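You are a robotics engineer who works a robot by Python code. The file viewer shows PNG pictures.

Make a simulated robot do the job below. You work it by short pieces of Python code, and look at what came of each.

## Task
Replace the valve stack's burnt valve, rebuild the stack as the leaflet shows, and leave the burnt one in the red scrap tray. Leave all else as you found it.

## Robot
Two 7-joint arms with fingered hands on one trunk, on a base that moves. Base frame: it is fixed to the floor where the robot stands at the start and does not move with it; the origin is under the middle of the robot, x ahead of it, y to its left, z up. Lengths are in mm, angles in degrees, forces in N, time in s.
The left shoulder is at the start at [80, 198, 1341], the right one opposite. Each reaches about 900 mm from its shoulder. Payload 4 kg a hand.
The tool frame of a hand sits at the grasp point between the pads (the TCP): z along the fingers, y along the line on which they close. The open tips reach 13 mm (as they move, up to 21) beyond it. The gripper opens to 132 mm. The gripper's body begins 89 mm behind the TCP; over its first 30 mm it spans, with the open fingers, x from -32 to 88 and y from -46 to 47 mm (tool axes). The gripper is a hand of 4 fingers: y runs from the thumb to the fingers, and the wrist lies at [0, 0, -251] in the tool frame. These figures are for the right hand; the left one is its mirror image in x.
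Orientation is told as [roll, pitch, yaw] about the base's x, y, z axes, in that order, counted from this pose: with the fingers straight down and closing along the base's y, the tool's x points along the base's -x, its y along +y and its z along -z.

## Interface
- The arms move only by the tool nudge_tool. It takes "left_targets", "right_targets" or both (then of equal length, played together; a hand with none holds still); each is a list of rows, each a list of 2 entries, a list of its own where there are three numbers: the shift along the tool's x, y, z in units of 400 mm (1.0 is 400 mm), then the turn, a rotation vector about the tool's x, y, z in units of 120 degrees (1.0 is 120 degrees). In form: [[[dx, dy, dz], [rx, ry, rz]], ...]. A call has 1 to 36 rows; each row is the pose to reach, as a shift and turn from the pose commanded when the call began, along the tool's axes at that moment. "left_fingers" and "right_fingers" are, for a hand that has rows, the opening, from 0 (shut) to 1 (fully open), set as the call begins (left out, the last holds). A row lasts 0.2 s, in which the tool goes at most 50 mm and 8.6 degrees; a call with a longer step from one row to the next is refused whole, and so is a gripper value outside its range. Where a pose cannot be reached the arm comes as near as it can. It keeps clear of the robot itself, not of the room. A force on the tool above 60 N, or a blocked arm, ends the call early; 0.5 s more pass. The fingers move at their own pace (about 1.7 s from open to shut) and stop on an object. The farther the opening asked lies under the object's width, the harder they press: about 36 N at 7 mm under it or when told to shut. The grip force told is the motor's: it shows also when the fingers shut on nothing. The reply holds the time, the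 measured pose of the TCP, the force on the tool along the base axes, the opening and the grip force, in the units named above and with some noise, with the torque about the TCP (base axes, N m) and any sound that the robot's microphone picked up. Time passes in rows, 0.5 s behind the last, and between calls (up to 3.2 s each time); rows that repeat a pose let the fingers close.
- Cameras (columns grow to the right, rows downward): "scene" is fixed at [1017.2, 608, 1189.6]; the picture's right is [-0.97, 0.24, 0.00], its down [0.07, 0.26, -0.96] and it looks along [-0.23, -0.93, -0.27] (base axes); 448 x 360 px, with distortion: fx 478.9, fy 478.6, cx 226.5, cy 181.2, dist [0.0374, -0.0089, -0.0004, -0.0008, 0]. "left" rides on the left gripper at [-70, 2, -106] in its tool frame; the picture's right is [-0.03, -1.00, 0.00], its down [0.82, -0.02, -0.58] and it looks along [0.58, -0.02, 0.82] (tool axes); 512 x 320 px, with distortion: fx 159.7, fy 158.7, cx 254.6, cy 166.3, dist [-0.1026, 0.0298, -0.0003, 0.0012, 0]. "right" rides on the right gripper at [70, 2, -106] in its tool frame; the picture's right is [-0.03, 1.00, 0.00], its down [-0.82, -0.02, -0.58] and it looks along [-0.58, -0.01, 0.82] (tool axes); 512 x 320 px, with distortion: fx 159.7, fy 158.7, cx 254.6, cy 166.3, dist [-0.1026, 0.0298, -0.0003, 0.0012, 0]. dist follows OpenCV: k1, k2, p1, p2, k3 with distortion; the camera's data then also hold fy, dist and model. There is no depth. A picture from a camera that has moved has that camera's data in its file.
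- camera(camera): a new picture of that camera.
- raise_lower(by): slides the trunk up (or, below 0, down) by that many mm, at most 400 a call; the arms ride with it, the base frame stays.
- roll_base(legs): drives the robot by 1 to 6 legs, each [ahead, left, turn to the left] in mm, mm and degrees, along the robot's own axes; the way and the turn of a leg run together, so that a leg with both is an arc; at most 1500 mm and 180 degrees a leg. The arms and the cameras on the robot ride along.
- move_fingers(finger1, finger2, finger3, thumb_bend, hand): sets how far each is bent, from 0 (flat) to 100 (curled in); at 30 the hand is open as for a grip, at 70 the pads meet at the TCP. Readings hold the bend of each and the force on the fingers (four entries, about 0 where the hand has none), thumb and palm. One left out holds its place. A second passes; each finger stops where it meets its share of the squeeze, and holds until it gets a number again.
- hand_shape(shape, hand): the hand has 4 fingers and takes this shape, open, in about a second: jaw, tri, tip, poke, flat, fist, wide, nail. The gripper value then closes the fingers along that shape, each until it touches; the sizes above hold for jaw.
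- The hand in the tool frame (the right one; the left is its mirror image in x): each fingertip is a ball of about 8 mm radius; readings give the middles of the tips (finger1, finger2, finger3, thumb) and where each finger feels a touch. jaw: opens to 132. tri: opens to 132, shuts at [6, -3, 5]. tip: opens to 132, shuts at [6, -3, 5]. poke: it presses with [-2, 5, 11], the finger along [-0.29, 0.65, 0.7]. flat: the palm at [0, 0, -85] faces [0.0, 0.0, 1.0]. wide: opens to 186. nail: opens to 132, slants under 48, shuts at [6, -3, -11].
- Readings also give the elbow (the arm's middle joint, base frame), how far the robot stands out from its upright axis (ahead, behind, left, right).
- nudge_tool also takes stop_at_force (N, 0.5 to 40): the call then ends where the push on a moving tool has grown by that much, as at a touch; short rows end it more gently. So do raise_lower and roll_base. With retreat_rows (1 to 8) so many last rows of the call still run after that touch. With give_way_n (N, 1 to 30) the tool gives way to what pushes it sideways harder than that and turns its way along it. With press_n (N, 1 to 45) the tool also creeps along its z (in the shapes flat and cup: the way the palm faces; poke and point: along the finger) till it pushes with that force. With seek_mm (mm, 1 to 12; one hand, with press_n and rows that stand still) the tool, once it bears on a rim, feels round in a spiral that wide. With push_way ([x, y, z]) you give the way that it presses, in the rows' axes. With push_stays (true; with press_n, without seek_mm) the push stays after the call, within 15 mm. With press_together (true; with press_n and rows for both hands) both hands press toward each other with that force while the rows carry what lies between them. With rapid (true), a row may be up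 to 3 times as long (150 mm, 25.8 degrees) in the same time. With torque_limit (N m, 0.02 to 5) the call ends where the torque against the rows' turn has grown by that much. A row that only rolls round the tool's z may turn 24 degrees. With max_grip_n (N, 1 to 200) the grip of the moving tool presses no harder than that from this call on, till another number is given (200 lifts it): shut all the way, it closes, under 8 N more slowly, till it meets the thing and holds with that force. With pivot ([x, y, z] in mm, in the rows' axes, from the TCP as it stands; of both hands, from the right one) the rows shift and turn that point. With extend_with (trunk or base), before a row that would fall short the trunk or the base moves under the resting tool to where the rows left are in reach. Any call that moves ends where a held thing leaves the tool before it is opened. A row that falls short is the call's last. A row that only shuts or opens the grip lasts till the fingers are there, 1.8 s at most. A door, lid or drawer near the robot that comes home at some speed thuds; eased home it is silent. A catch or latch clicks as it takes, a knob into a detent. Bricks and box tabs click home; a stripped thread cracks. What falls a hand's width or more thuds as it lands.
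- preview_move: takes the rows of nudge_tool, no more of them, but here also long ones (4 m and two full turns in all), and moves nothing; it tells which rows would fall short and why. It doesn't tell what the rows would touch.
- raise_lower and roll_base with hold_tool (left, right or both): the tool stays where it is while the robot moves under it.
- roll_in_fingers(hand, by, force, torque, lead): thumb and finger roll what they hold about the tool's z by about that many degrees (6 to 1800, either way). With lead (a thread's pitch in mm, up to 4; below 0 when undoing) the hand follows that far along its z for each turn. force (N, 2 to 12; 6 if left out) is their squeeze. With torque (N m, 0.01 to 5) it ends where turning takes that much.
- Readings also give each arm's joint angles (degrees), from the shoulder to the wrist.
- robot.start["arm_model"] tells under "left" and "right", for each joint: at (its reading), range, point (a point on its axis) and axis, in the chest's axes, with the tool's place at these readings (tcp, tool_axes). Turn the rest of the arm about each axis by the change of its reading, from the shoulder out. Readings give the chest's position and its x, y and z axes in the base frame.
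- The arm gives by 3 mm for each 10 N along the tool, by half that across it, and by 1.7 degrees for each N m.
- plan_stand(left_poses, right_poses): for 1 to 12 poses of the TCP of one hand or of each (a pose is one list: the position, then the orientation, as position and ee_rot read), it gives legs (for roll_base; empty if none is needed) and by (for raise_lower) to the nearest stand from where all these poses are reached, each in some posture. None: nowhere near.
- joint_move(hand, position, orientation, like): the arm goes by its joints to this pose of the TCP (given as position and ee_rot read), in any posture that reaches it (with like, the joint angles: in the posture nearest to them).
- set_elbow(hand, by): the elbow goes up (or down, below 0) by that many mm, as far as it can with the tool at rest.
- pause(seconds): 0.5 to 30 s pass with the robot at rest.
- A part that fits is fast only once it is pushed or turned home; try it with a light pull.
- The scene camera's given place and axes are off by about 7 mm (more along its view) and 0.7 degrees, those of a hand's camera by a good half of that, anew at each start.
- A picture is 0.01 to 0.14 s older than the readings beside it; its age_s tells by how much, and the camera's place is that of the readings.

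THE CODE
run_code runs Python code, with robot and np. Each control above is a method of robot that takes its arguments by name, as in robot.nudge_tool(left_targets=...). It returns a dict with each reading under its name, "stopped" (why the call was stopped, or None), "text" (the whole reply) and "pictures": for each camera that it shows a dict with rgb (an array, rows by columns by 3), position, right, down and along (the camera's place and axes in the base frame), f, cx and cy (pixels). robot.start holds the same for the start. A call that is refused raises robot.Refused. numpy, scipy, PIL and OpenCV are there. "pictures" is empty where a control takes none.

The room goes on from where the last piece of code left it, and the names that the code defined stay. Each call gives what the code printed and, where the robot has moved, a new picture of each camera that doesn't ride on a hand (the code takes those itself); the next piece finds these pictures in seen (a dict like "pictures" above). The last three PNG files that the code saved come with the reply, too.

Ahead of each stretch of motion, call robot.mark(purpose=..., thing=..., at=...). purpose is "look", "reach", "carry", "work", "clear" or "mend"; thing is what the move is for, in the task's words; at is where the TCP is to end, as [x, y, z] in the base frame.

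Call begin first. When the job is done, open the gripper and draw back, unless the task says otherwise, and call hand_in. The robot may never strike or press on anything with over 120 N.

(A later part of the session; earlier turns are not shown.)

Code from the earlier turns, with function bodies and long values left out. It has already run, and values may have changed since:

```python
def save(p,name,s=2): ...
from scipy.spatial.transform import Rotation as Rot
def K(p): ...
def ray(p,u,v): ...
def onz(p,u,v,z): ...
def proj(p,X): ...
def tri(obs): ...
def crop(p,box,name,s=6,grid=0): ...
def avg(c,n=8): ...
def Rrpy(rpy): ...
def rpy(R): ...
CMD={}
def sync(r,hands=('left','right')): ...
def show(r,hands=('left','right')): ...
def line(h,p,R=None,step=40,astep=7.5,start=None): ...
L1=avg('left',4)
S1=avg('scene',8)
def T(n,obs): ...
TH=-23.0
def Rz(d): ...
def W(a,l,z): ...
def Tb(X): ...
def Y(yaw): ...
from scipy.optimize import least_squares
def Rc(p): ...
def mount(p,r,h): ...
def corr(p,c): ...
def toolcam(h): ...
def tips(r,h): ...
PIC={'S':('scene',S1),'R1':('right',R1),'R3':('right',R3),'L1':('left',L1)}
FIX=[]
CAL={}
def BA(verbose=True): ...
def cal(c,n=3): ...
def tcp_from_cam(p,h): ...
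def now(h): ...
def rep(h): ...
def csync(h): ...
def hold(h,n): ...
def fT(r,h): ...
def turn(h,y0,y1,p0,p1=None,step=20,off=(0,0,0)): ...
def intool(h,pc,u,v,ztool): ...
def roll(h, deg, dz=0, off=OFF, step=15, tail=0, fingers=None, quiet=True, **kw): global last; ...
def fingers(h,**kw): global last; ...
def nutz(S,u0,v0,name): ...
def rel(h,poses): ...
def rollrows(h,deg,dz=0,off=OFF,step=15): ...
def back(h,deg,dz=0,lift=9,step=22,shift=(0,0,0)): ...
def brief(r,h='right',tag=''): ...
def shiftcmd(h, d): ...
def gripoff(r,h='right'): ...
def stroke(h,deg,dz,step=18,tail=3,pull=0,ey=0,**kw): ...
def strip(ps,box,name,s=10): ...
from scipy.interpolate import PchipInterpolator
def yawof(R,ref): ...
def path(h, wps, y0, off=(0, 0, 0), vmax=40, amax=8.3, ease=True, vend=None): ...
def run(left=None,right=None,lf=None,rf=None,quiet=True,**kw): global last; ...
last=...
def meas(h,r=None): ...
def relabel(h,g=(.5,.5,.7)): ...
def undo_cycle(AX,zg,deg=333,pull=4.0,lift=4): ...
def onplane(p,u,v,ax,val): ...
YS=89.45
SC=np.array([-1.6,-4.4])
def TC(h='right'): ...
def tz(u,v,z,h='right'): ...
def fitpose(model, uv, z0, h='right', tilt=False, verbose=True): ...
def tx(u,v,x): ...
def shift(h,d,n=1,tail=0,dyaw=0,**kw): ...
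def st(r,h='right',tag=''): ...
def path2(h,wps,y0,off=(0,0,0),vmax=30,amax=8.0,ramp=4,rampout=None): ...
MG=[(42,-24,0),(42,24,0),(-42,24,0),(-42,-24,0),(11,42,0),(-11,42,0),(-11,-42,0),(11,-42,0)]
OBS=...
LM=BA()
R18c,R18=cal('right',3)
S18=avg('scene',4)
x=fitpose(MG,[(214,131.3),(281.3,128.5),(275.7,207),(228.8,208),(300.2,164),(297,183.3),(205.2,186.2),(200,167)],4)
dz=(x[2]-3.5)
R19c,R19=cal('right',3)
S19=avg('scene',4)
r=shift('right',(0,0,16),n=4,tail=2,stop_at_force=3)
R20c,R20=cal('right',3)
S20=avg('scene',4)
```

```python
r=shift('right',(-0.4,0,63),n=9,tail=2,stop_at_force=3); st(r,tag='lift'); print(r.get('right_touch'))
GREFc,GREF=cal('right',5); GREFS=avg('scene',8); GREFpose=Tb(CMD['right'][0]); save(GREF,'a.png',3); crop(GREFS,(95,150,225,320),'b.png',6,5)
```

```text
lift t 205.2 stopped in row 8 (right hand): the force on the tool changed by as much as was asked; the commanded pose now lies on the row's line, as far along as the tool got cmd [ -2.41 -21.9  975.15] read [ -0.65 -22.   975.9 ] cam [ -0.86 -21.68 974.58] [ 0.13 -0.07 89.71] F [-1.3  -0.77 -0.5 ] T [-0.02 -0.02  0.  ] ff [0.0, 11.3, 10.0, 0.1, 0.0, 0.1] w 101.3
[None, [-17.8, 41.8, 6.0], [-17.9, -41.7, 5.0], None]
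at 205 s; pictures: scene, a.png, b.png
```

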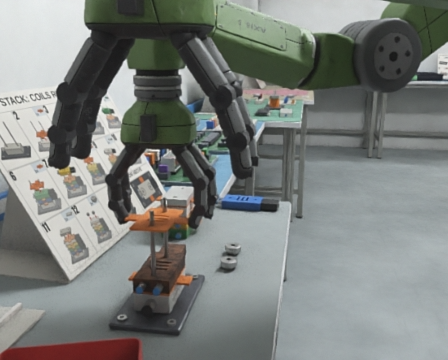

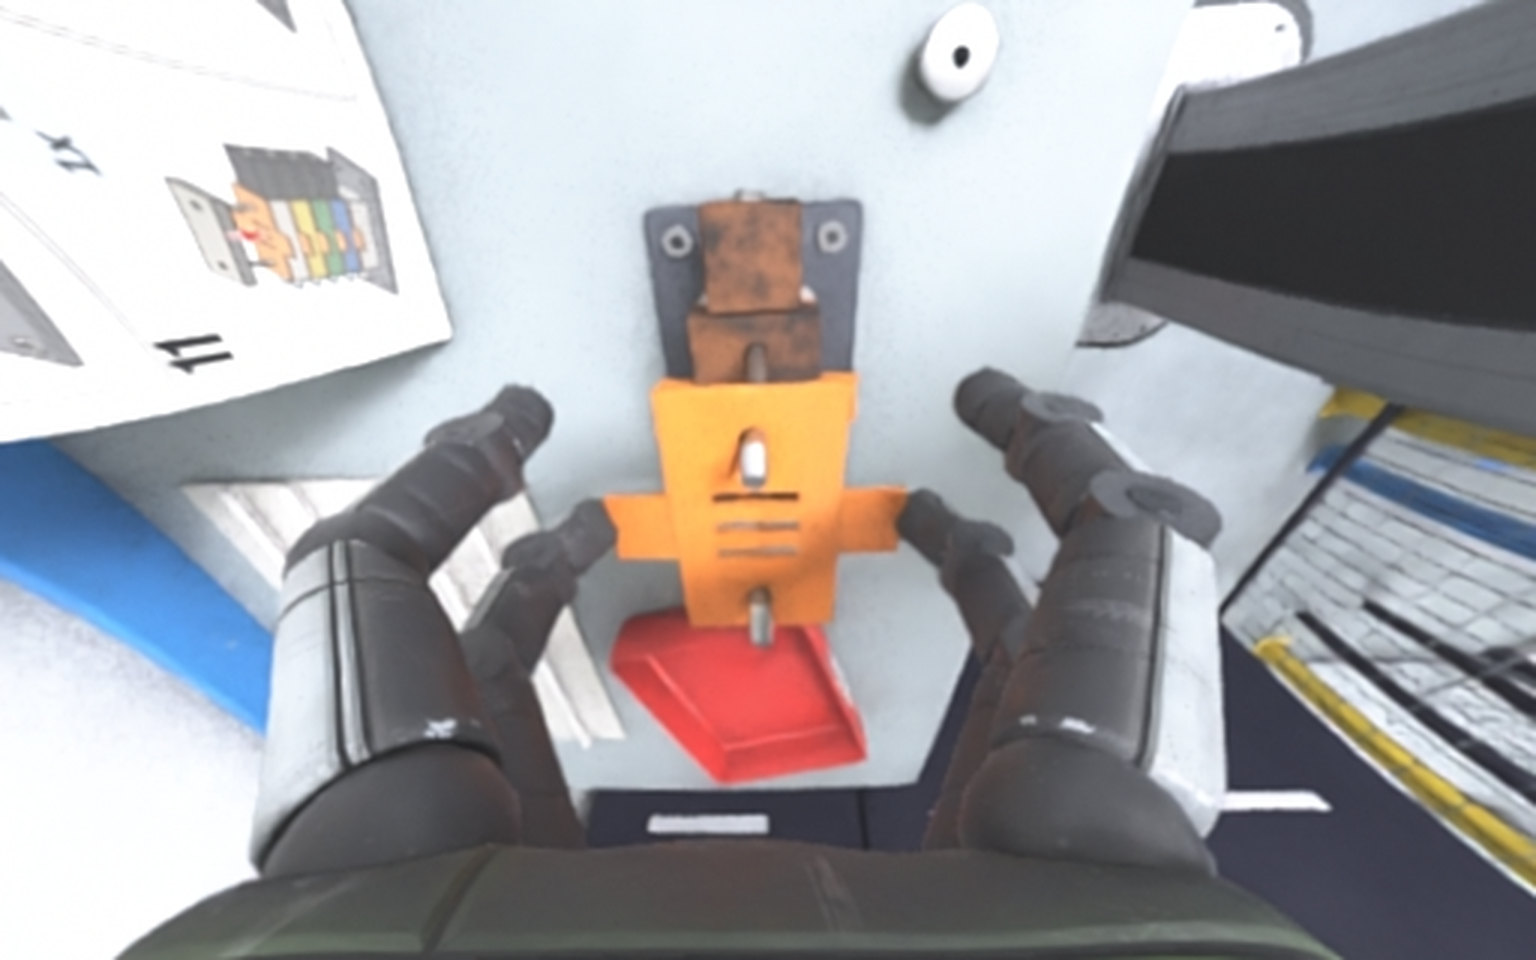

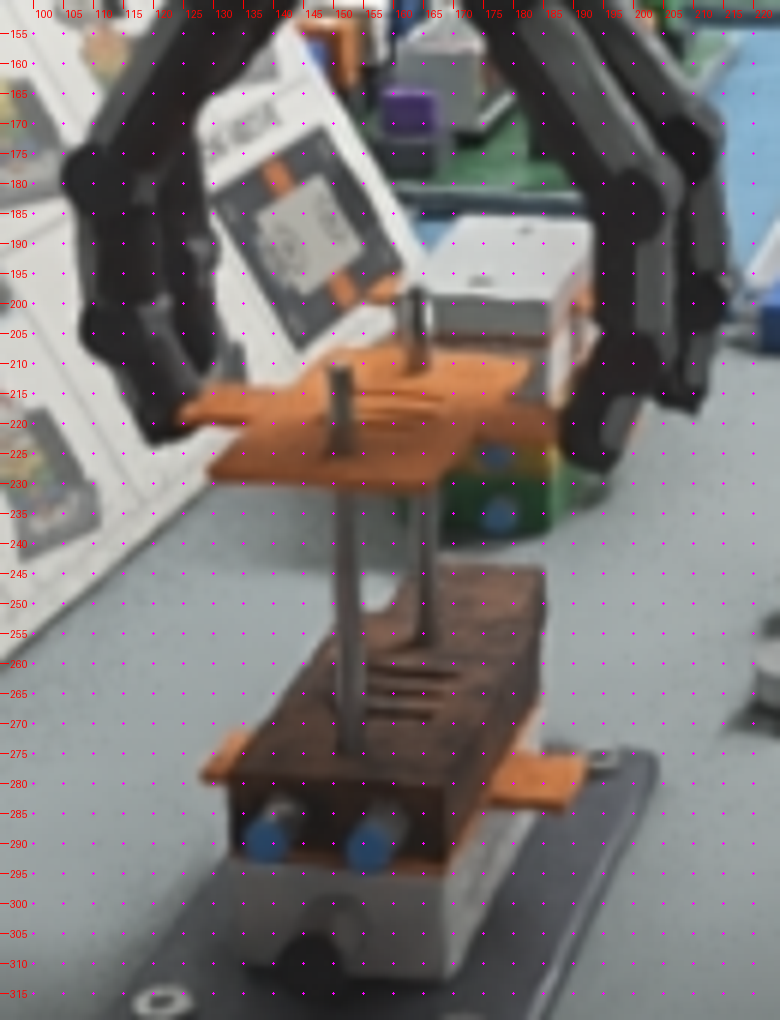

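```python
c=Tb(CMD['right'][0]); GP=(-75.5,-170.7)
rows=path2('right',[(c[0]-1.0,c[1]-0.4,982,YS),(c[0]-1.0,c[1]-0.4,1004,YS),(c[0]-5,c[1]-10,1018,YS),(-55,-125,1010,YS),(*GP,930,YS),(*GP,880,YS)],90,vmax=28,ramp=4,rampout=3)
print(len(rows)); print(np.array([Tb(p) for p,R in rows]).round(1))
r=run(right=rows); st(r,tag='over nuts')
R21c,R21=cal('right',2); crop(R21,(165,70,345,260),'a.png',5,5)
S21=avg('scene',3); crop(S21,(185,200,285,290),'b.png',9,5)
```

```text
15
[[  -3.2  -22.2  980.3]
 [  -3.4  -22.3  990.8]
 [  -3.6  -22.7 1006.4]
 [  -9.5  -36.4 1018. ]
 [ -21.2  -59.9 1017.1]
 [ -33.4  -83.  1015.5]
 [ -45.5 -106.1 1013.1]
 [ -56.9 -129.1 1008.5]
 [ -65.1 -147.1  991.7]
 [ -70.9 -160.1  969.7]
 [ -74.7 -168.8  945.3]
 [ -75.5 -170.7  919.3]
 [ -75.5 -170.7  899.7]
 [ -75.5 -170.7  886.6]
 [ -75.5 -170.7  880. ]]
over nuts t 208.6 None cmd [ -75.5 -170.7  880. ] read [ -75.24 -170.56  879.7 ] cam [ -75.27 -171.12  880.29] [ 0.1  -0.08 89.75] F [-0.35  0.07 -0.4 ] T [-0.02 -0.01  0.02] ff [0.1, 10.5, 10.5, 0.0, 0.0, 0.0] w 101.3
at 209 s; pictures: scene, a.png, b.png
```

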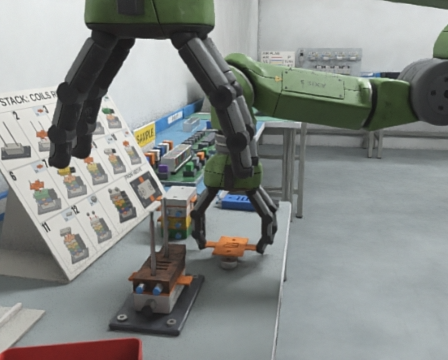

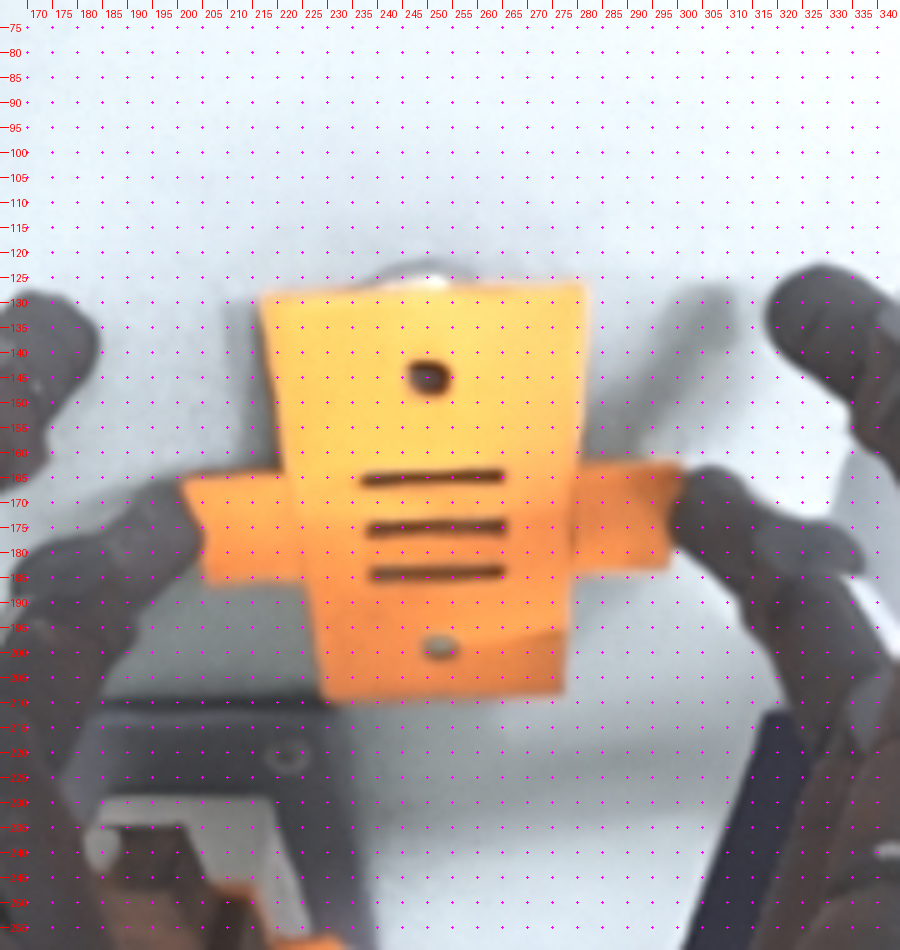

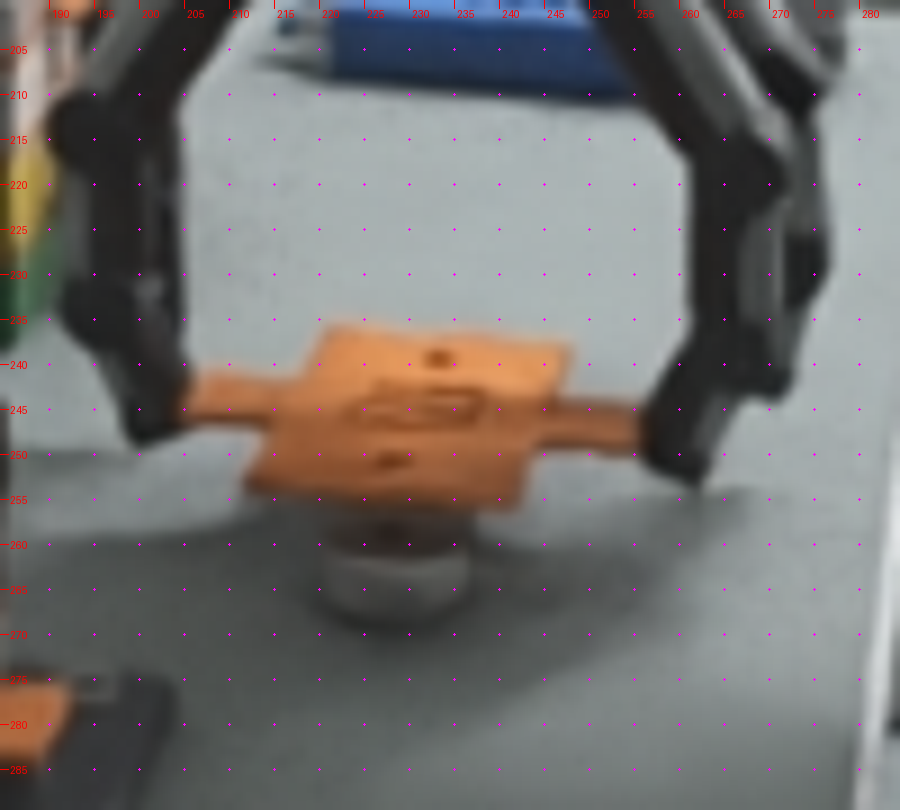

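```python
r=shift('right',(0,0,-11),n=7,stop_at_force=2.5); st(r,tag='down')
R22c,R22=cal('right',2); crop(R22,(165,100,345,230),'a.png',5,5)
GPARK=Tb(CMD['right'][0])
def RL(yaw,pitch): return Rz(TH)@Rot.from_euler('x',pitch,degrees=True).as_matrix()@Rz(-TH)@Y(yaw)
Rb=RL(-90.55,13); print('tool axes in table frame',(Rz(-TH)@Rb).T)
pl=(np.array(last['left_position'])+now('left')[0])/2; CMD['left']=(pl,Rrpy(last['left_ee_rot'])); print(Tb(pl),last['left_ee_rot'])
def spath(h,pts,R1,n,rot_span=(0,1),ramp=2):
    # smooth path through table points with a slerp to R1, in n rows
    p0,R0_=CMD[h]; Q=np.array([Tb(p0)]+[list(q) for q in pts],float)
    u=np.concatenate([[0],np.cumsum(np.linalg.norm(np.diff(Q,axis=0),axis=1)+1e-6)]); f=PchipInterpolator(u,Q)
    uu=np.linspace(0,u[-1],600); c=np.concatenate([[0],np.cumsum(np.linalg.norm(np.diff(f(uu),axis=0),axis=1))])
    w=np.array([min(1,(i+1)/(ramp+1),(n-i)/(ramp+1)) for i in range(n)]); ss=np.cumsum(w)/w.sum()
    rv=Rot.from_matrix(R1@R0_.T).as_rotvec(); out=[]
    for s in ss:
        t=np.clip((s-rot_span[0])/(rot_span[1]-rot_span[0]),0,1)
        out.append((W(*f(np.interp(s*c[-1],c,uu))),Rot.from_rotvec(rv*t).as_matrix()@R0_))
    return out
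def chk(h,rows):
    seq=[CMD[h]]+rows
    return round(max(np.linalg.norm(b[0]-a[0]) for a,b in zip(seq,seq[1:])),1),round(max(np.degrees(Rot.from_matrix(b[1]@a[1].T).magnitude()) for a,b in zip(seq,seq[1:])),1)
SP=np.array([-60.5,-430.9]); YSP=-3.1
c=Tb(CMD['right'][0])
rr=hold('right',2)+spath('right',[(c[0],c[1]-3,905),(-75,-215,955),(-68,-370,955),(*SP,905)],Y(YSP),16,rot_span=(0.12,0.95))
lr=hold('left',1)+spath('left',[(-25,60,1075),(-1.6,-40,1035),(-1.6,-53,985),(-1.6,-53,945)],Rb,17,rot_span=(0.1,0.8))
print(chk('right',rr),chk('left',lr))
print(robot.preview_move(left_targets=rel('left',lr),right_targets=rel('right',rr))['text'])
print(robot.preview_move(left_targets=rel('left',[(W(-1.6,-53,900),Rb)]))['text'])
for a,b in zip(lr,rr): print(Tb(a[0]).round(),Tb(b[0]).round(),round(yawof(b[1],45)))
```

```text
down t 210.4 None cmd [ -75.5 -170.7  869. ] read [ -73.98 -171.22  870.3 ] cam [ -74.52 -171.66  871.22] [ 0.08 -0.1  89.72] F [0.11 1.02 2.2 ] T [ 0.01 -0.03  0.  ] ff [0.0, 10.3, 10.6, 0.0, 0.1, 0.1] w 101.3
tool axes in table frame [[ 0.01  0.97  0.22]
 [ 1.   -0.01 -0.  ]
 [ 0.    0.22 -0.97]]
[ -64.64  197.51 1105.21] [0.1, 0.1, -114.1]
(np.float64(24.4), np.float64(8.0)) (np.float64(23.4), np.float64(1.2))
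every row is in reach
left fingertips at the last pose, as now bent (base frame): [[996.0, -80.0, 936.0], [1010.0, -48.0, 944.0], [874.0, 11.0, 944.0], [860.0, -21.0, 936.0]]
right fingertips at the last pose, as now bent (base frame): [[744.0, -300.0, 900.0], [772.0, -326.0, 899.0], [731.0, -410.0, 898.0], [694.0, -404.0, 899.0]]
left hand would fall short: row 1 (row 1: the arm would meet the other arm; short by 4.0 mm and 0.0 degrees; another posture of the arm reaches the last pose; with extend_with the robot looks for a place from which the rows are in reach)
left fingertips at the last pose, as now bent (base frame): [[996.0, -80.0, 891.0], [1010.0, -48.0, 899.0], [874.0, 11.0, 899.0], [860.0, -21.0, 891.0]]
[ -65.  198. 1105.] [ -75. -171.  869.] 89
[ -62.  190. 1104.] [ -75. -171.  869.] 89
[ -58.  175. 1102.] [ -75. -171.  877.] 89
[ -51.  153. 1098.] [ -75. -172.  893.] 89
[ -45.  131. 1094.] [ -75. -177.  917.] 87
[ -38.  109. 1088.] [ -75. -190.  938.] 79
[ -32.   88. 1083.] [ -75. -208.  953.] 71
[ -26.   66. 1077.] [ -75. -232.  955.] 63
[ -21.   44. 1071.] [ -74. -257.  955.] 55
[ -15.   22. 1065.] [ -73. -281.  955.] 47
[ -10.    0. 1058.] [ -72. -305.  955.] 39
[  -5.  -21. 1050.] [ -71. -330.  955.] 31
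[  -2.  -39. 1036.] [ -69. -354.  955.] 23
[  -2.  -48. 1015.] [ -67. -378.  954.] 15
[ -2. -53. 992.] [ -65. -399.  941.] 7
[ -2. -53. 968.] [ -63. -416.  924.] -1
[ -2. -53. 953.] [ -61. -426.  911.] -3
[ -2. -53. 945.] [ -60. -431.  905.] -3
at 210 s; pictures: scene, a.png
```

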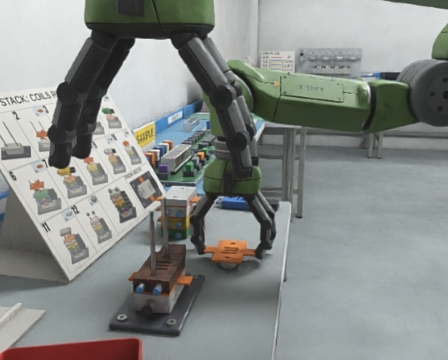

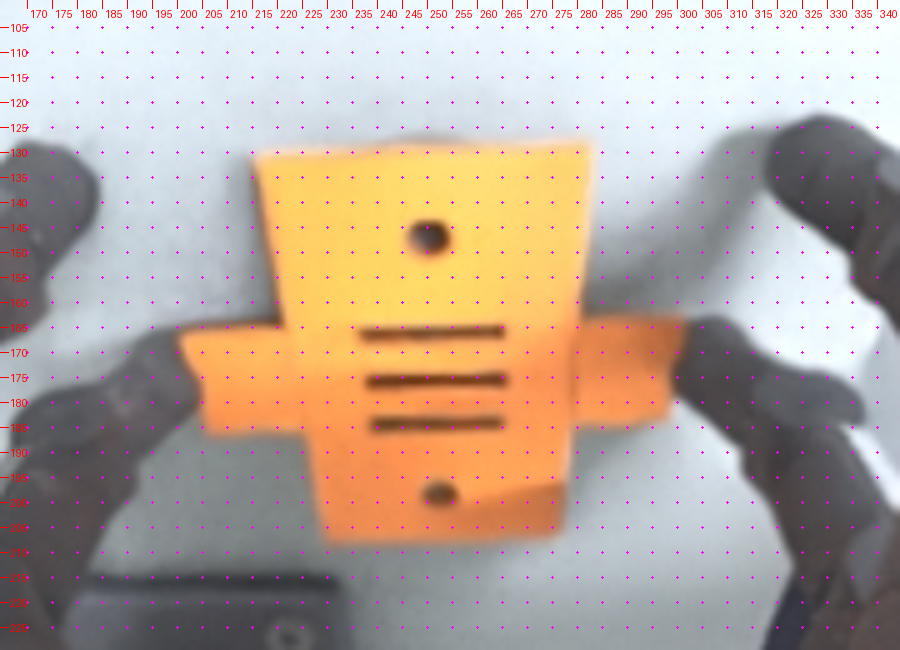

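```python
robot.mark(purpose='reach',thing='burnt valve (left hand) and spare valve (right hand)',at=W(-1.6,-53,900.4).tolist())
r=run(left=lr,right=rr,lf=0.6,rf=0.76); st(r,'left'); st(r,'right'); print(r['left_fingertips'],r['left_joint angles'],r['right_joint angles'],r['chest position'])
L2c,L2=cal('left',3); crop(L2,(165,60,355,240),'a.png',6,5)
R23c,R23=cal('right',3); crop(R23,(165,60,345,230),'b.png',6,5)
print(proj(L2c,[LM['sFR'],LM['sBR'],LM['rr'],LM['rl']]),proj(L2c,tips(r,'left')))
```

```text
t 216.3 None cmd [ -1.6 -53.  945. ] read [ -3.6  -53.46 945.6 ] cam [ -5.03 -54.1  944.53] [ -0.36  13.26 -90.51] F [-0.07 -0.35  0.3 ] T [ 0.01  0.02 -0.02] ff [0.0, 0.0, 0.0, 0.0, 0.0, 0.0] w 79.2
 t 216.3 None cmd [ -60.5 -430.9  905. ] read [ -57.86 -431.08  904.2 ] cam [ -57.51 -431.27  903.75] [ 0.28 -0.13 -3.01] F [ 0.38  0.38 -0.1 ] T [-0.01  0.03  0.05] ff [0.0, 0.0, 0.1, 0.0, 0.1, 0.0] w 100.1
[[-18.2, 47.1, 5.0], [18.7, 46.6, 5.0], [18.5, -46.9, 5.4], [-18.2, -48.0, 6.3]] [-30.1, 15.6, 45.9, 29.2, 29.9, -120.5, 71.0] [24.9, 7.6, 19.4, 74.3, 135.6, 126.1, 22.5] [455.8, 180.8, 1433.6]
[[282.46  98.85]
 [224.21  97.68]
 [252.38 230.23]
 [251.22 249.73]] [[193.27 137.85]
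 [201.73 175.59]
 [306.23 177.3 ]
 [317.16 140.01]]
at 216 s; pictures: scene, a.png, b.png
```

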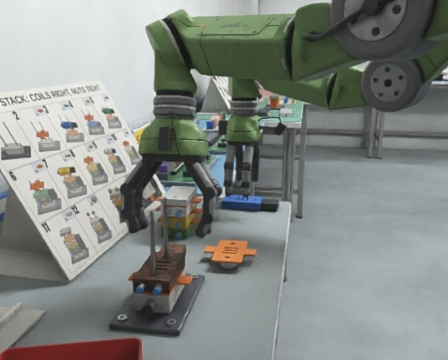

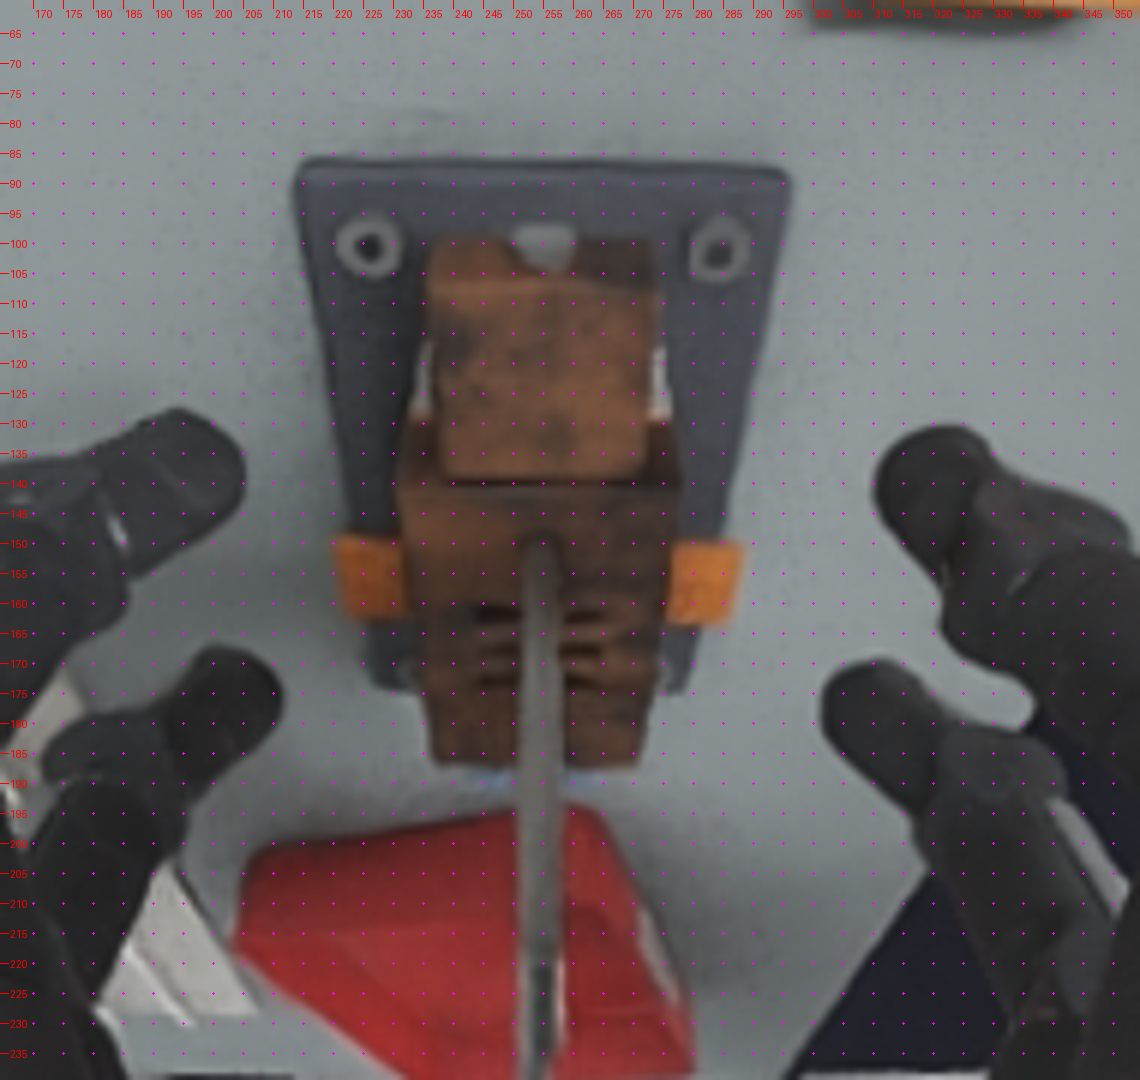

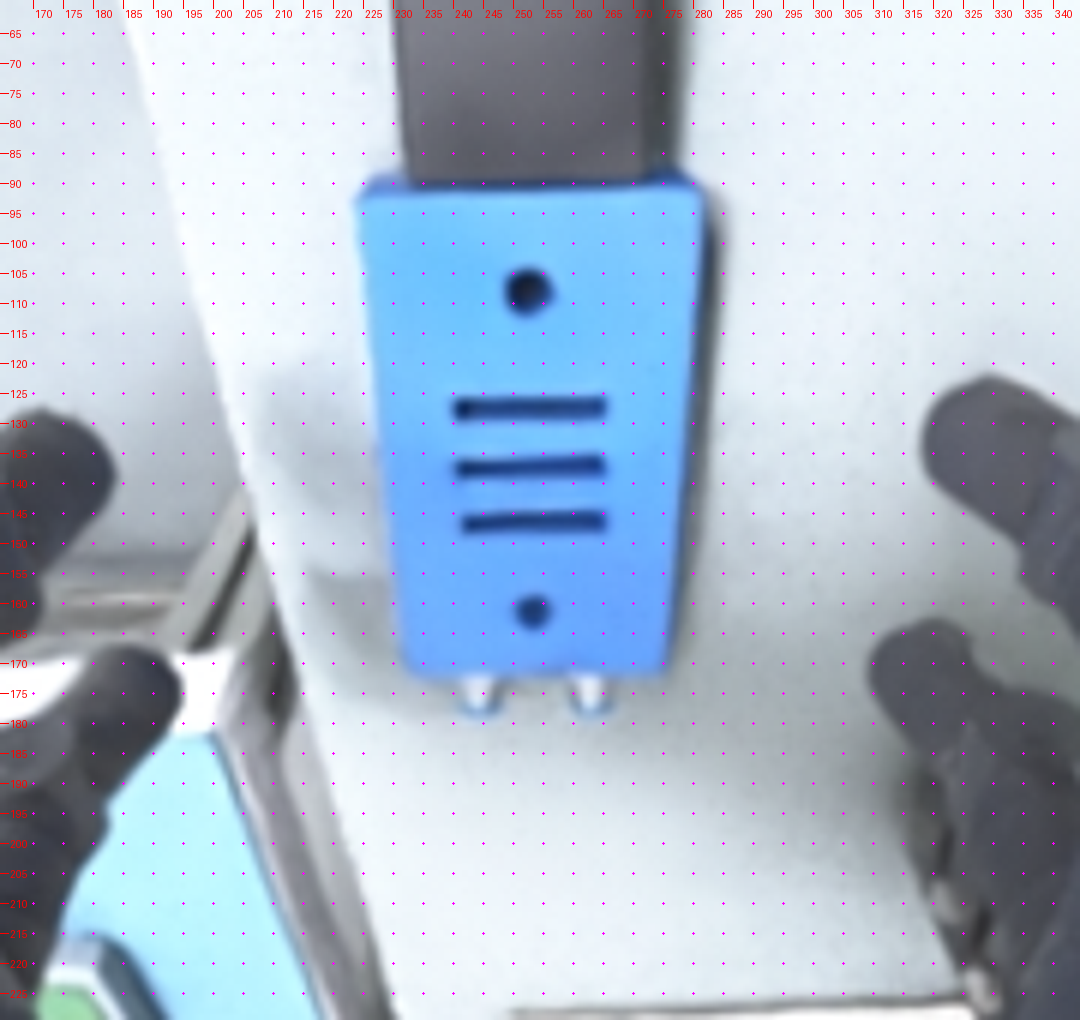

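```python
PIC['L2']=('left',L2); OBS+=[('L2','sFR',284.3,101.5),('L2','sBR',226.2,100.5)]
for t,uv in zip(last['left_fingertips'],[(195.5,137.7),(203,175.8),(310,178.3),(320.3,140.3)]): FIX.append(('left',toolcam('left'),np.array(t),*uv,1.0))
PIC['R23']=('right',R23); OBS+=[('R23','h1',252.4,108),('R23','h2',253.3,161.3)]
LM=BA()
L2c=corr(L2,CAL['left'])
for uv in [(230.3,141),(278.3,142),(271,187.3),(236.8,187)]: print('body',Tb(onz(L2c,*uv,904.5)))
for uv in [(235.3,107.5),(274.5,108.5)]: print('coil',Tb(onz(L2c,*uv,903.5)))
for uv in [(284.3,101.5),(226.2,100.5)]: print('screw',Tb(onz(L2c,*uv,859)))
MV=[(42,-24,0),(42,24,0),(-42,24,0),(-42,-24,0),(28,0,0),(-28,0,0)]
xs=fitpose(MV,[(223.3,92.3),(282,90.5),(275.7,171.5),(231.7,172),(252.4,108),(253.3,161.3)],36)
```

```text
cost 22.485630343173273 n 220
scene [4.56, 1.23, 3.23, 0.22, 0.07, 0.03]
right [2.99, 0.72, 3.17, -0.2, 0.13, 0.38]
left [-1.88, -1.37, 1.93, 0.09, -0.09, -0.09]
h1 [ -87.62 -427.42  869.08] [0.76 0.89 1.91]
h2 [ -31.82 -431.39  868.69] [0.98 1.04 1.76]
nl [ -1.54  23.87 997.56] [0.53 0.77 0.75]
nr [ -1.82 -32.38 997.88] [0.41 0.45 0.72]
pBL [ 22.94  37.52 981.88] [0.63 0.88 0.81]
pFL [-25.42  37.91 982.7 ] [0.56 0.8  0.75]
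rl [ -1.64  25.08 991.92] [0.55 0.97 0.74]
rr [ -2.45 -30.54 991.46] [0.5  0.72 0.81]
sBL [ 31.7   58.47 861.63] [0.87 1.46 1.59]
sBR [ 30.   -65.9  860.85] [0.59 0.54 1.7 ]
sFL [-32.5   58.83 861.02] [0.8  0.91 1.09]
sFR [-34.21 -65.73 860.46] [0.5  0.55 1.06]
tFL [-43.74   8.35 970.42] [0.53 0.74 0.8 ]
tFR [-44.09 -13.67 970.1 ] [0.52 0.71 0.81]
[]
[ 0.92 -0.16 -0.22 -0.7  -0.45 -0.61 -0.37  0.52  0.12 -0.42  0.06  0.08 -0.41 -0.02  0.47  1.01 -0.67  0.36 -0.1  -0.25  0.24  0.33  0.86  0.4  -0.76 -0.26
  0.4   0.13]
body [ 21.56 -43.18 904.5 ]
body [-26.75 -42.77 904.5 ]
body [-27.    38.44 904.5 ]
body [ 20.45  38.72 904.5 ]
coil [ 14.16 -79.22 903.5 ]
coil [-19.16 -78.88 903.5 ]
screw [-35.48 -64.17 859.  ]
screw [ 29.26 -64.22 859.  ]
pose [ 1.4   1.9  36.31  1.06] res [-0.1 -0.6 -0.4  0.3 -0.3  0.1  0.4  0.1  0.2 -0.   0.3  0.1]
at 216 s; pictures: none, as the robot has not moved
```

```python
def lin(h,d,n,dyaw=0,front=1.0):
    p,R=CMD[h]; D=Rz(TH)@np.array(d,float); rows=[]
    for s in np.arange(1,n+1)/n:
        t=min(1,s*front); rows.append((p+np.array([D[0]*t,D[1]*t,D[2]*s]),Rz(dyaw*t)@R))
    return rows
r=run(left=lin('left',(2.0,2.2,-44.5),8,front=2),right=lin('right',(-1.3,1.7,-36.8),8,dyaw=-1.06,front=2),lf=0.52,rf=0.52,stop_at_force=5); st(r,'left'); st(r,'right')
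L3c,L3=cal('left',3); crop(L3,(165,60,355,260),'a.png',5,5)
R24c,R24=cal('right',3); crop(R24,(165,60,345,230),'b.png',6,5)
S24=avg('scene',4); crop(S24,(95,180,225,320),'c.png',7,5)
```

```text
t 218.6 None cmd [  0.4 -50.8 900.5] read [ -0.55 -51.94 901.6 ] cam [ -1.58 -51.85 901.62] [ -0.31  13.25 -90.57] F [ 0.21 -0.24  0.7 ] T [ 0.03 -0.02  0.02] ff [0.0, 0.1, 0.0, 0.1, 0.0, 0.0] w 67.4
 t 218.6 None cmd [ -61.8 -429.2  868.2] read [ -59.42 -428.7   867.9 ] cam [ -59.4  -429.71  867.21] [ 0.46  0.23 -3.86] F [ 1.02 -0.11 -0.5 ] T [ 0.04  0.04 -0.01] ff [0.0, 0.0, 0.1, 0.0, 0.0, 0.0] w 68.5
at 219 s; pictures: scene, a.png, b.png, c.png
```

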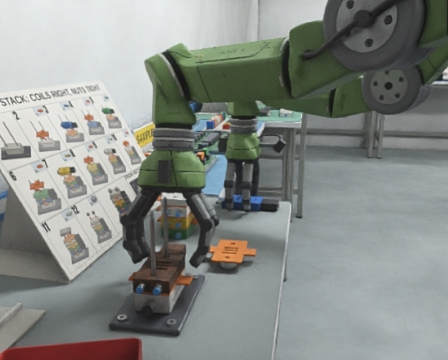

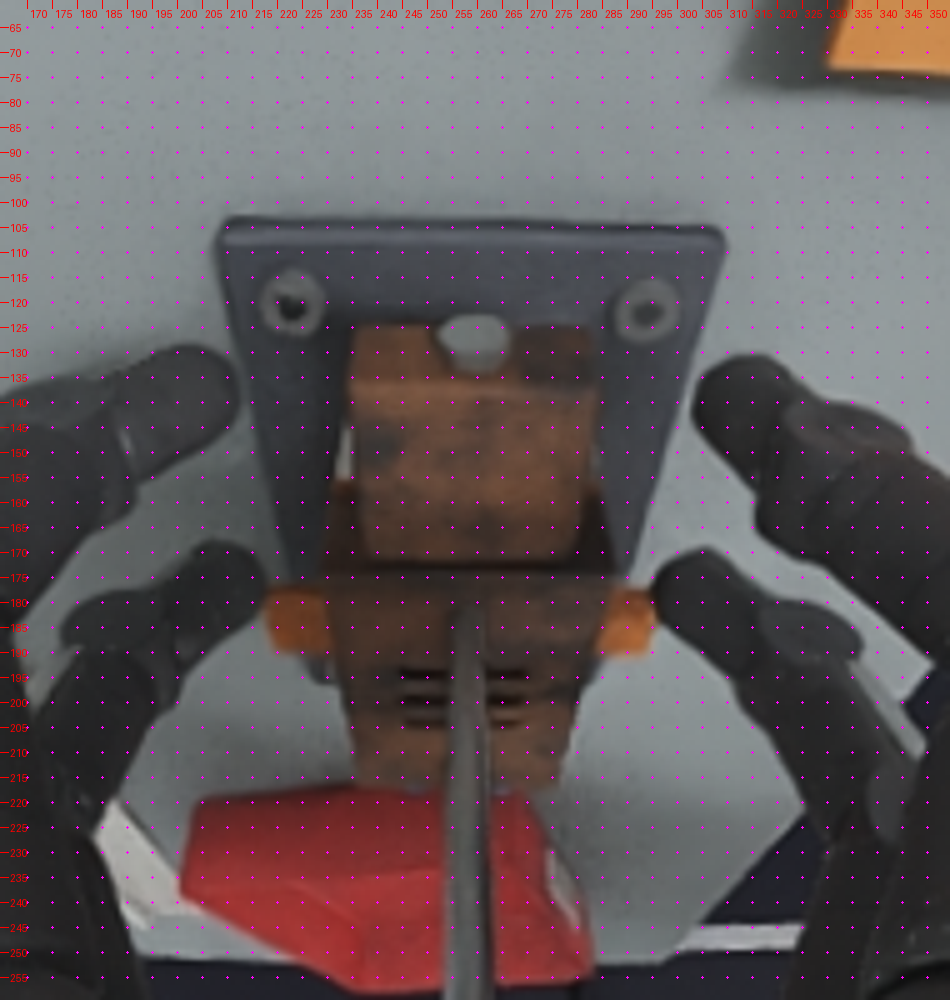

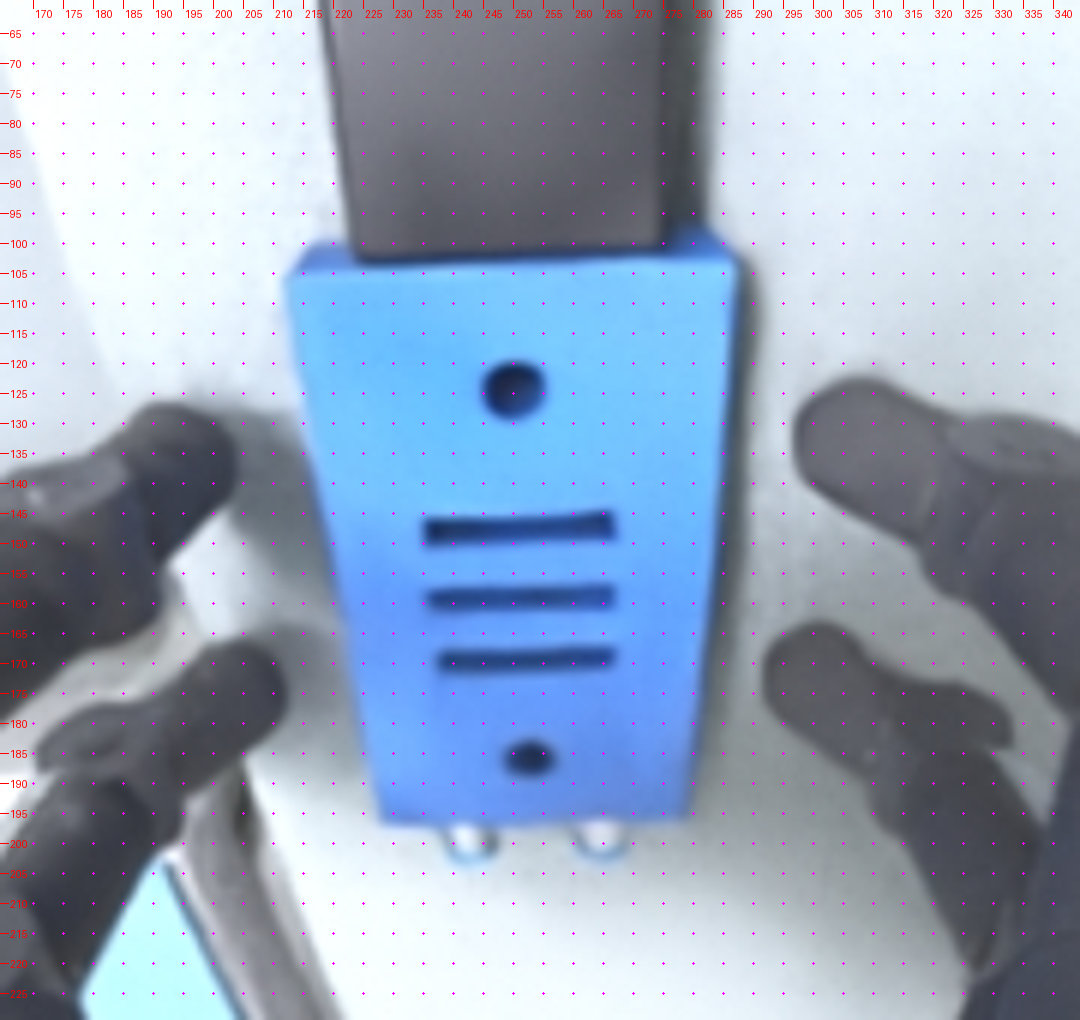

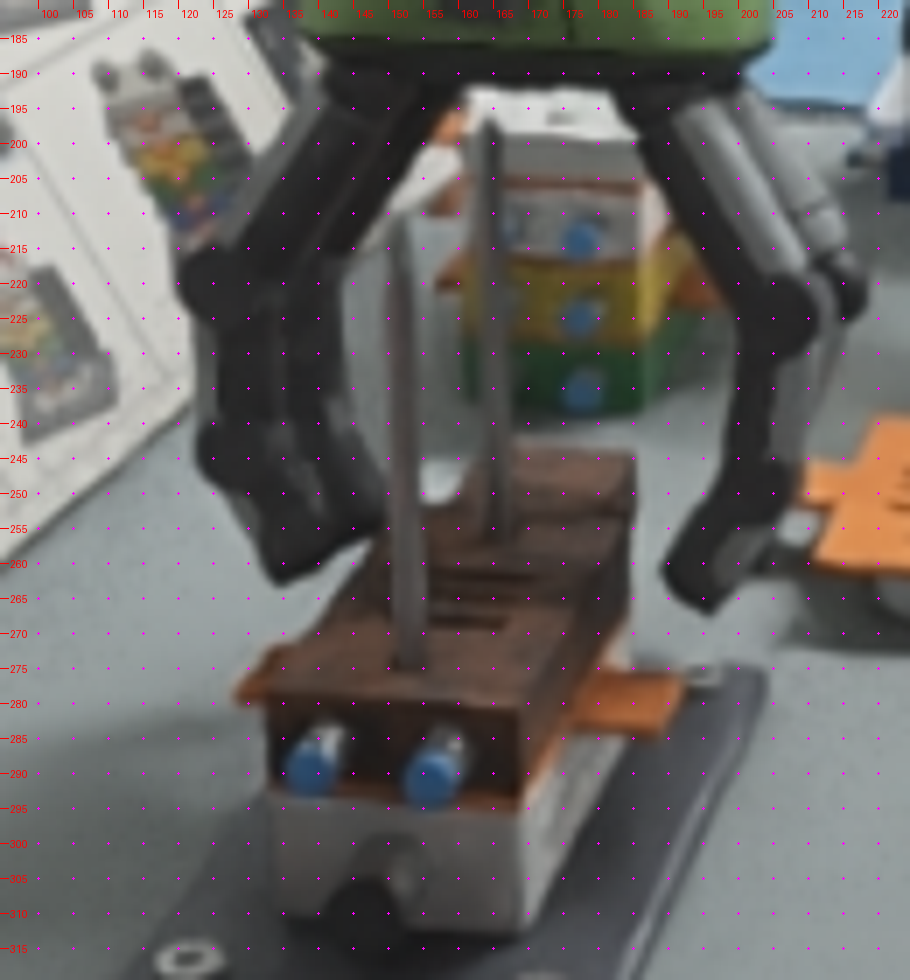

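```python
def pnp(h,pic,pts,uv,prior=None,rs=0.15):
    # hand pose in table coordinates from known table points; reported pose is a weak prior
    p0,R0_=tcp_from_cam(pic,h); c=TC(h); X=np.array([W(*q) for q in pts]); uv=np.array(uv,float)
    def f(x):
        R=Rot.from_rotvec(np.radians(x[3:])).as_matrix()@R0_; p=p0+x[:3]
        return np.concatenate([(proj(c,(X-p)@R)-uv).ravel()/0.5,x[:3]/3,x[3:]/rs])
    s=least_squares(f,np.zeros(6)); R=Rot.from_rotvec(np.radians(s.x[3:])).as_matrix()@R0_
    return p0+s.x[:3],R,np.round(s.fun[:-6]*.5,1)
p,R,res=pnp('left',L3,[Tb(LM['sFR']),Tb(LM['sBR']),(22,-46.3,904.8),(-26,-46,904.8),(-25.3,37.8,904.8),(22.7,37.5,904.8)],[(293.7,122),(223,121),(228,177),(287,178),(275.5,216.5),(236,216.5)])
print(Tb(p),res,[Tb(p+R@np.array(t)) for t in last['left_fingertips']])
xs=fitpose(MV,[(211.6,106),(287.6,104),(279.2,196),(228,197),(250.1,124.5),(252.6,186)],0)
```

```text
[ -1.38 -53.99 898.73] [ 0.3  1.6 -0.6  1.6 -0.1 -2.2  1.  -2.3 -0.3  1.6 -0.6  1.1] [array([ 40.8 , -71.24, 888.97]), array([ 40.71, -35.31, 897.39]), array([-43.09, -34.53, 898.53]), array([-43.89, -69.73, 890.08])]
pose [-0.47  0.89  0.27  0.23] res [ 0.4 -0.3 -0.5 -0.5 -0.2  0.3 -0.2  0.3  0.1  0.6  0.3 -0.2]
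at 219 s; pictures: none, as the robot has not moved
```

```python
r=run(left=hold('left',6),right=lin('right',(0.4,0.5,-1.0),1)*6,lf=0.1,rf=0.25,max_grip_n=25); st(r,'left'); st(r,'right')
print(r['left_fingertips'],r.get('left_touch')); print(r['right_fingertips'],r.get('right_touch'))
```

```text
t 220.1 None cmd [  0.4 -50.8 900.5] read [ -0.69 -52.11 901.5 ] cam [ -1.64 -51.99 901.54] [ -0.28  13.33 -90.56] F [-0.41 -0.02  0.53] T [ 0.04 -0.01 -0.01] ff [23.2, 24.0, 22.9, 0.0, 24.4, 0.1] w 33.1
 t 220.1 None cmd [ -61.4 -428.7  867.2] read [ -60.17 -429.99  866.2 ] cam [ -60.26 -430.28  864.86] [ 0.38  0.19 -3.9 ] F [ 0.12 -0.1  -0.34] T [ 0.01 -0.03  0.01] ff [21.9, 22.0, 20.7, 0.0, 23.2, 0.0] w 43.1
[[-18.3, 22.0, 5.4], [18.5, 27.5, 4.9], [17.6, -29.1, 5.6], [-17.9, -20.9, 4.9]] [[-18.8, 16.8, 4.0], [17.6, 23.7, 4.9], [18.9, -24.2, 5.1], [-18.2, -17.3, 4.8]]
[[17.8, 30.4, 5.4], [-17.9, 29.7, 4.8], [-17.5, -28.5, 3.7], [18.2, -27.9, 4.4]] [[18.5, 24.9, 4.6], [-18.2, 25.7, 4.6], [-18.3, -23.6, 4.0], [17.8, -23.7, 3.7]]
at 220 s; pictures: scene
```

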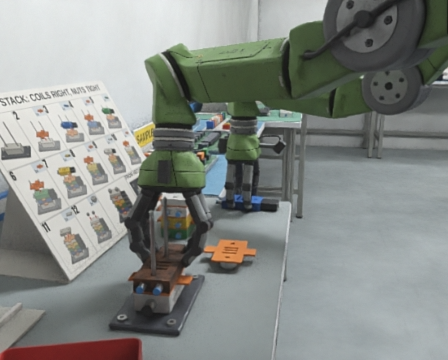

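```python
L1c=corr(L1,CAL['left']); S1c=corr(S1,CAL['scene']); GREFc=corr(GREF,CAL['right'])
X,e=tri([(L1c,235,66.5),(S1c,140,338.5)]); print(Tb(X),e)
for uvl,uvg in [((263,157),(288.7,253)),((212,171),(240.3,261))]:
    X,e=tri([(L1c,*uvl),(GREFc,*uvg)]); print(Tb(X),e)
zr=Tb(tri([(L1c,235,66.5),(S1c,140,338.5)])[0])[2]
TRAY=np.array([Tb(onz(L1c,*uv,zr)) for uv in [(166.5,93),(235.5,65.5),(263.5,157.5),(211.5,171.5)]]); print(TRAY,TRAY.mean(0),np.linalg.norm(np.diff(np.vstack([TRAY,TRAY[:1]]),axis=0),axis=1))
d=(TRAY[2]+TRAY[3]-TRAY[0]-TRAY[1]); print(np.degrees(np.arctan2(d[0],d[1])))
robot.mark(purpose='carry',thing='burnt valve',at=W(TRAY.mean(0)[0],TRAY.mean(0)[1]-36,868).tolist())
r=shift('left',(0,0,40),n=8,tail=2,stop_at_force=8); st(r,'left')
S25=avg('scene',3); crop(S25,(95,150,225,320),'c.png',6,5)
```

```text
[-24.   139.44 889.21] [2.4, 2.4]
[-80.44 325.75 887.48] [0.8, 0.8]
[ 47.5  369.47 886.01] [1.3, 1.3]
[[107.7  180.37 889.21]
 [-27.29 137.21 889.21]
 [-82.3  325.86 889.21]
 [ 46.62 368.29 889.21]] [ 11.18 252.93 889.21] [141.72 196.51 135.72 197.6 ]
-17.13276646326796
 t 222.2 None cmd [  0.4 -50.8 940.5] read [ -1.77 -52.14 939.8 ] cam [ -0.16 -51.89 941.88] [ -0.33  13.23 -90.53] F [-0.75  0.27 -0.27] T [-0.06 -0.01 -0.01] ff [23.3, 23.5, 23.1, 0.1, 24.7, 0.1] w 33.1
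at 222 s; pictures: scene, c.png
```

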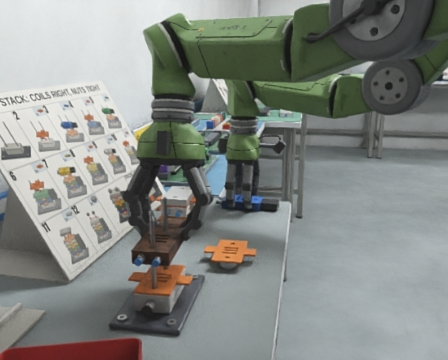

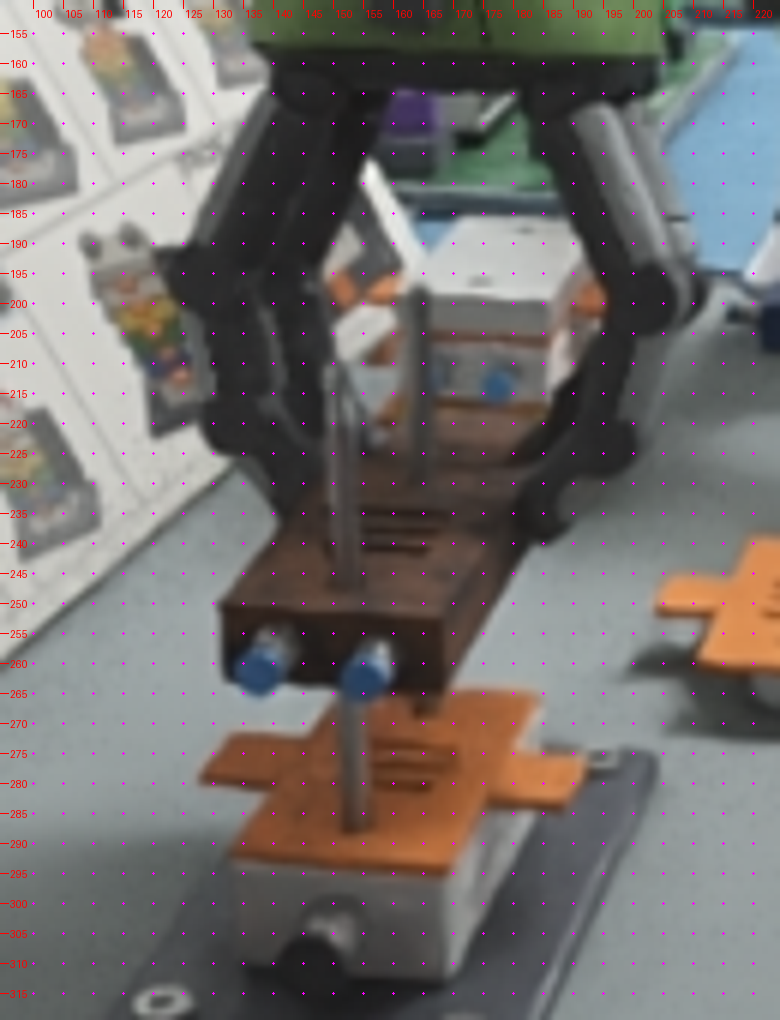

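```python
cl=Tb(CMD['left'][0]); cr=Tb(CMD['right'][0])
Rt=Rz(17.1)@Rb
up=lin('left',(-0.6,0,66),6)
sv=CMD['left']; CMD['left']=up[-1]
lr=up+spath('left',[(cl[0],cl[1]+4,1022),(6,60,1028),(17,185,985),(21,220.5,925),(21,220.5,884)],Rt,15,rot_span=(0.2,0.85))
CMD['left']=sv
rr=spath('right',[(cr[0],cr[1]+1,910),(-55,-395,975),(-30,-230,1030),(-3,-50,1036),(*SC,1030),(*SC,1020)],Y(YS),25,rot_span=(0.1,0.8),ramp=3)
print(chk('left',lr),chk('right',rr))
lr2=lr+[lr[-1]]*(len(rr)-len(lr))
print(robot.preview_move(left_targets=rel('left',lr2),right_targets=rel('right',rr))['text'])
for a,b in zip(lr2,rr): print(Tb(a[0]).round(),Tb(b[0]).round(),round(yawof(b[1],45)))
```

```text
(np.float64(28.5), np.float64(2.0)) (np.float64(24.3), np.float64(6.1))
every row is in reach
left fingertips at the last pose, as now bent (base frame): [[1082.0, 189.0, 875.0], [1092.0, 223.0, 883.0], [1035.0, 229.0, 883.0], [1039.0, 193.0, 875.0]]
right fingertips at the last pose, as now bent (base frame): [[920.0, 5.0, 1016.0], [935.0, 38.0, 1016.0], [987.0, 15.0, 1018.0], [973.0, -18.0, 1017.0]]
[  0. -51. 952.] [ -61. -429.  873.] -4
[  0. -51. 963.] [ -61. -429.  885.] -4
[  0. -51. 974.] [ -61. -428.  904.] -4
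[  0. -51. 985.] [ -61. -424.  928.] -2
[ -0. -51. 996.] [ -59. -415.  950.] 4
[  -0.  -51. 1007.] [ -56. -401.  969.] 10
[   0.  -49. 1016.] [ -53. -382.  985.] 16
[   1.  -35. 1024.] [ -49. -361.  996.] 22
[   3.   -6. 1027.] [ -46. -339. 1006.] 28
[   4.   22. 1028.] [ -43. -316. 1014.] 34
[   5.   51. 1028.] [ -39. -293. 1020.] 40
[   7.   79. 1027.] [ -36. -270. 1025.] 46
[  10.  107. 1021.] [ -32. -246. 1029.] 52
[  12.  134. 1012.] [ -29. -222. 1030.] 58
[  14.  160. 1001.] [ -25. -198. 1032.] 65
[ 17. 184. 986.] [ -20. -174. 1033.] 71
[ 19. 204. 965.] [ -16. -150. 1034.] 77
[ 21. 217. 941.] [ -12. -126. 1035.] 83
[ 21. 220. 913.] [  -8. -102. 1035.] 89
[ 21. 220. 894.] [  -5.  -78. 1036.] 89
[ 21. 220. 884.] [  -3.  -54. 1036.] 89
[ 21. 220. 884.] [  -2.  -30. 1035.] 89
[ 21. 220. 884.] [  -2.  -12. 1033.] 89
[ 21. 220. 884.] [  -2.   -4. 1026.] 89
[ 21. 220. 884.] [  -2.   -4. 1020.] 89
at 222 s; pictures: scene
```

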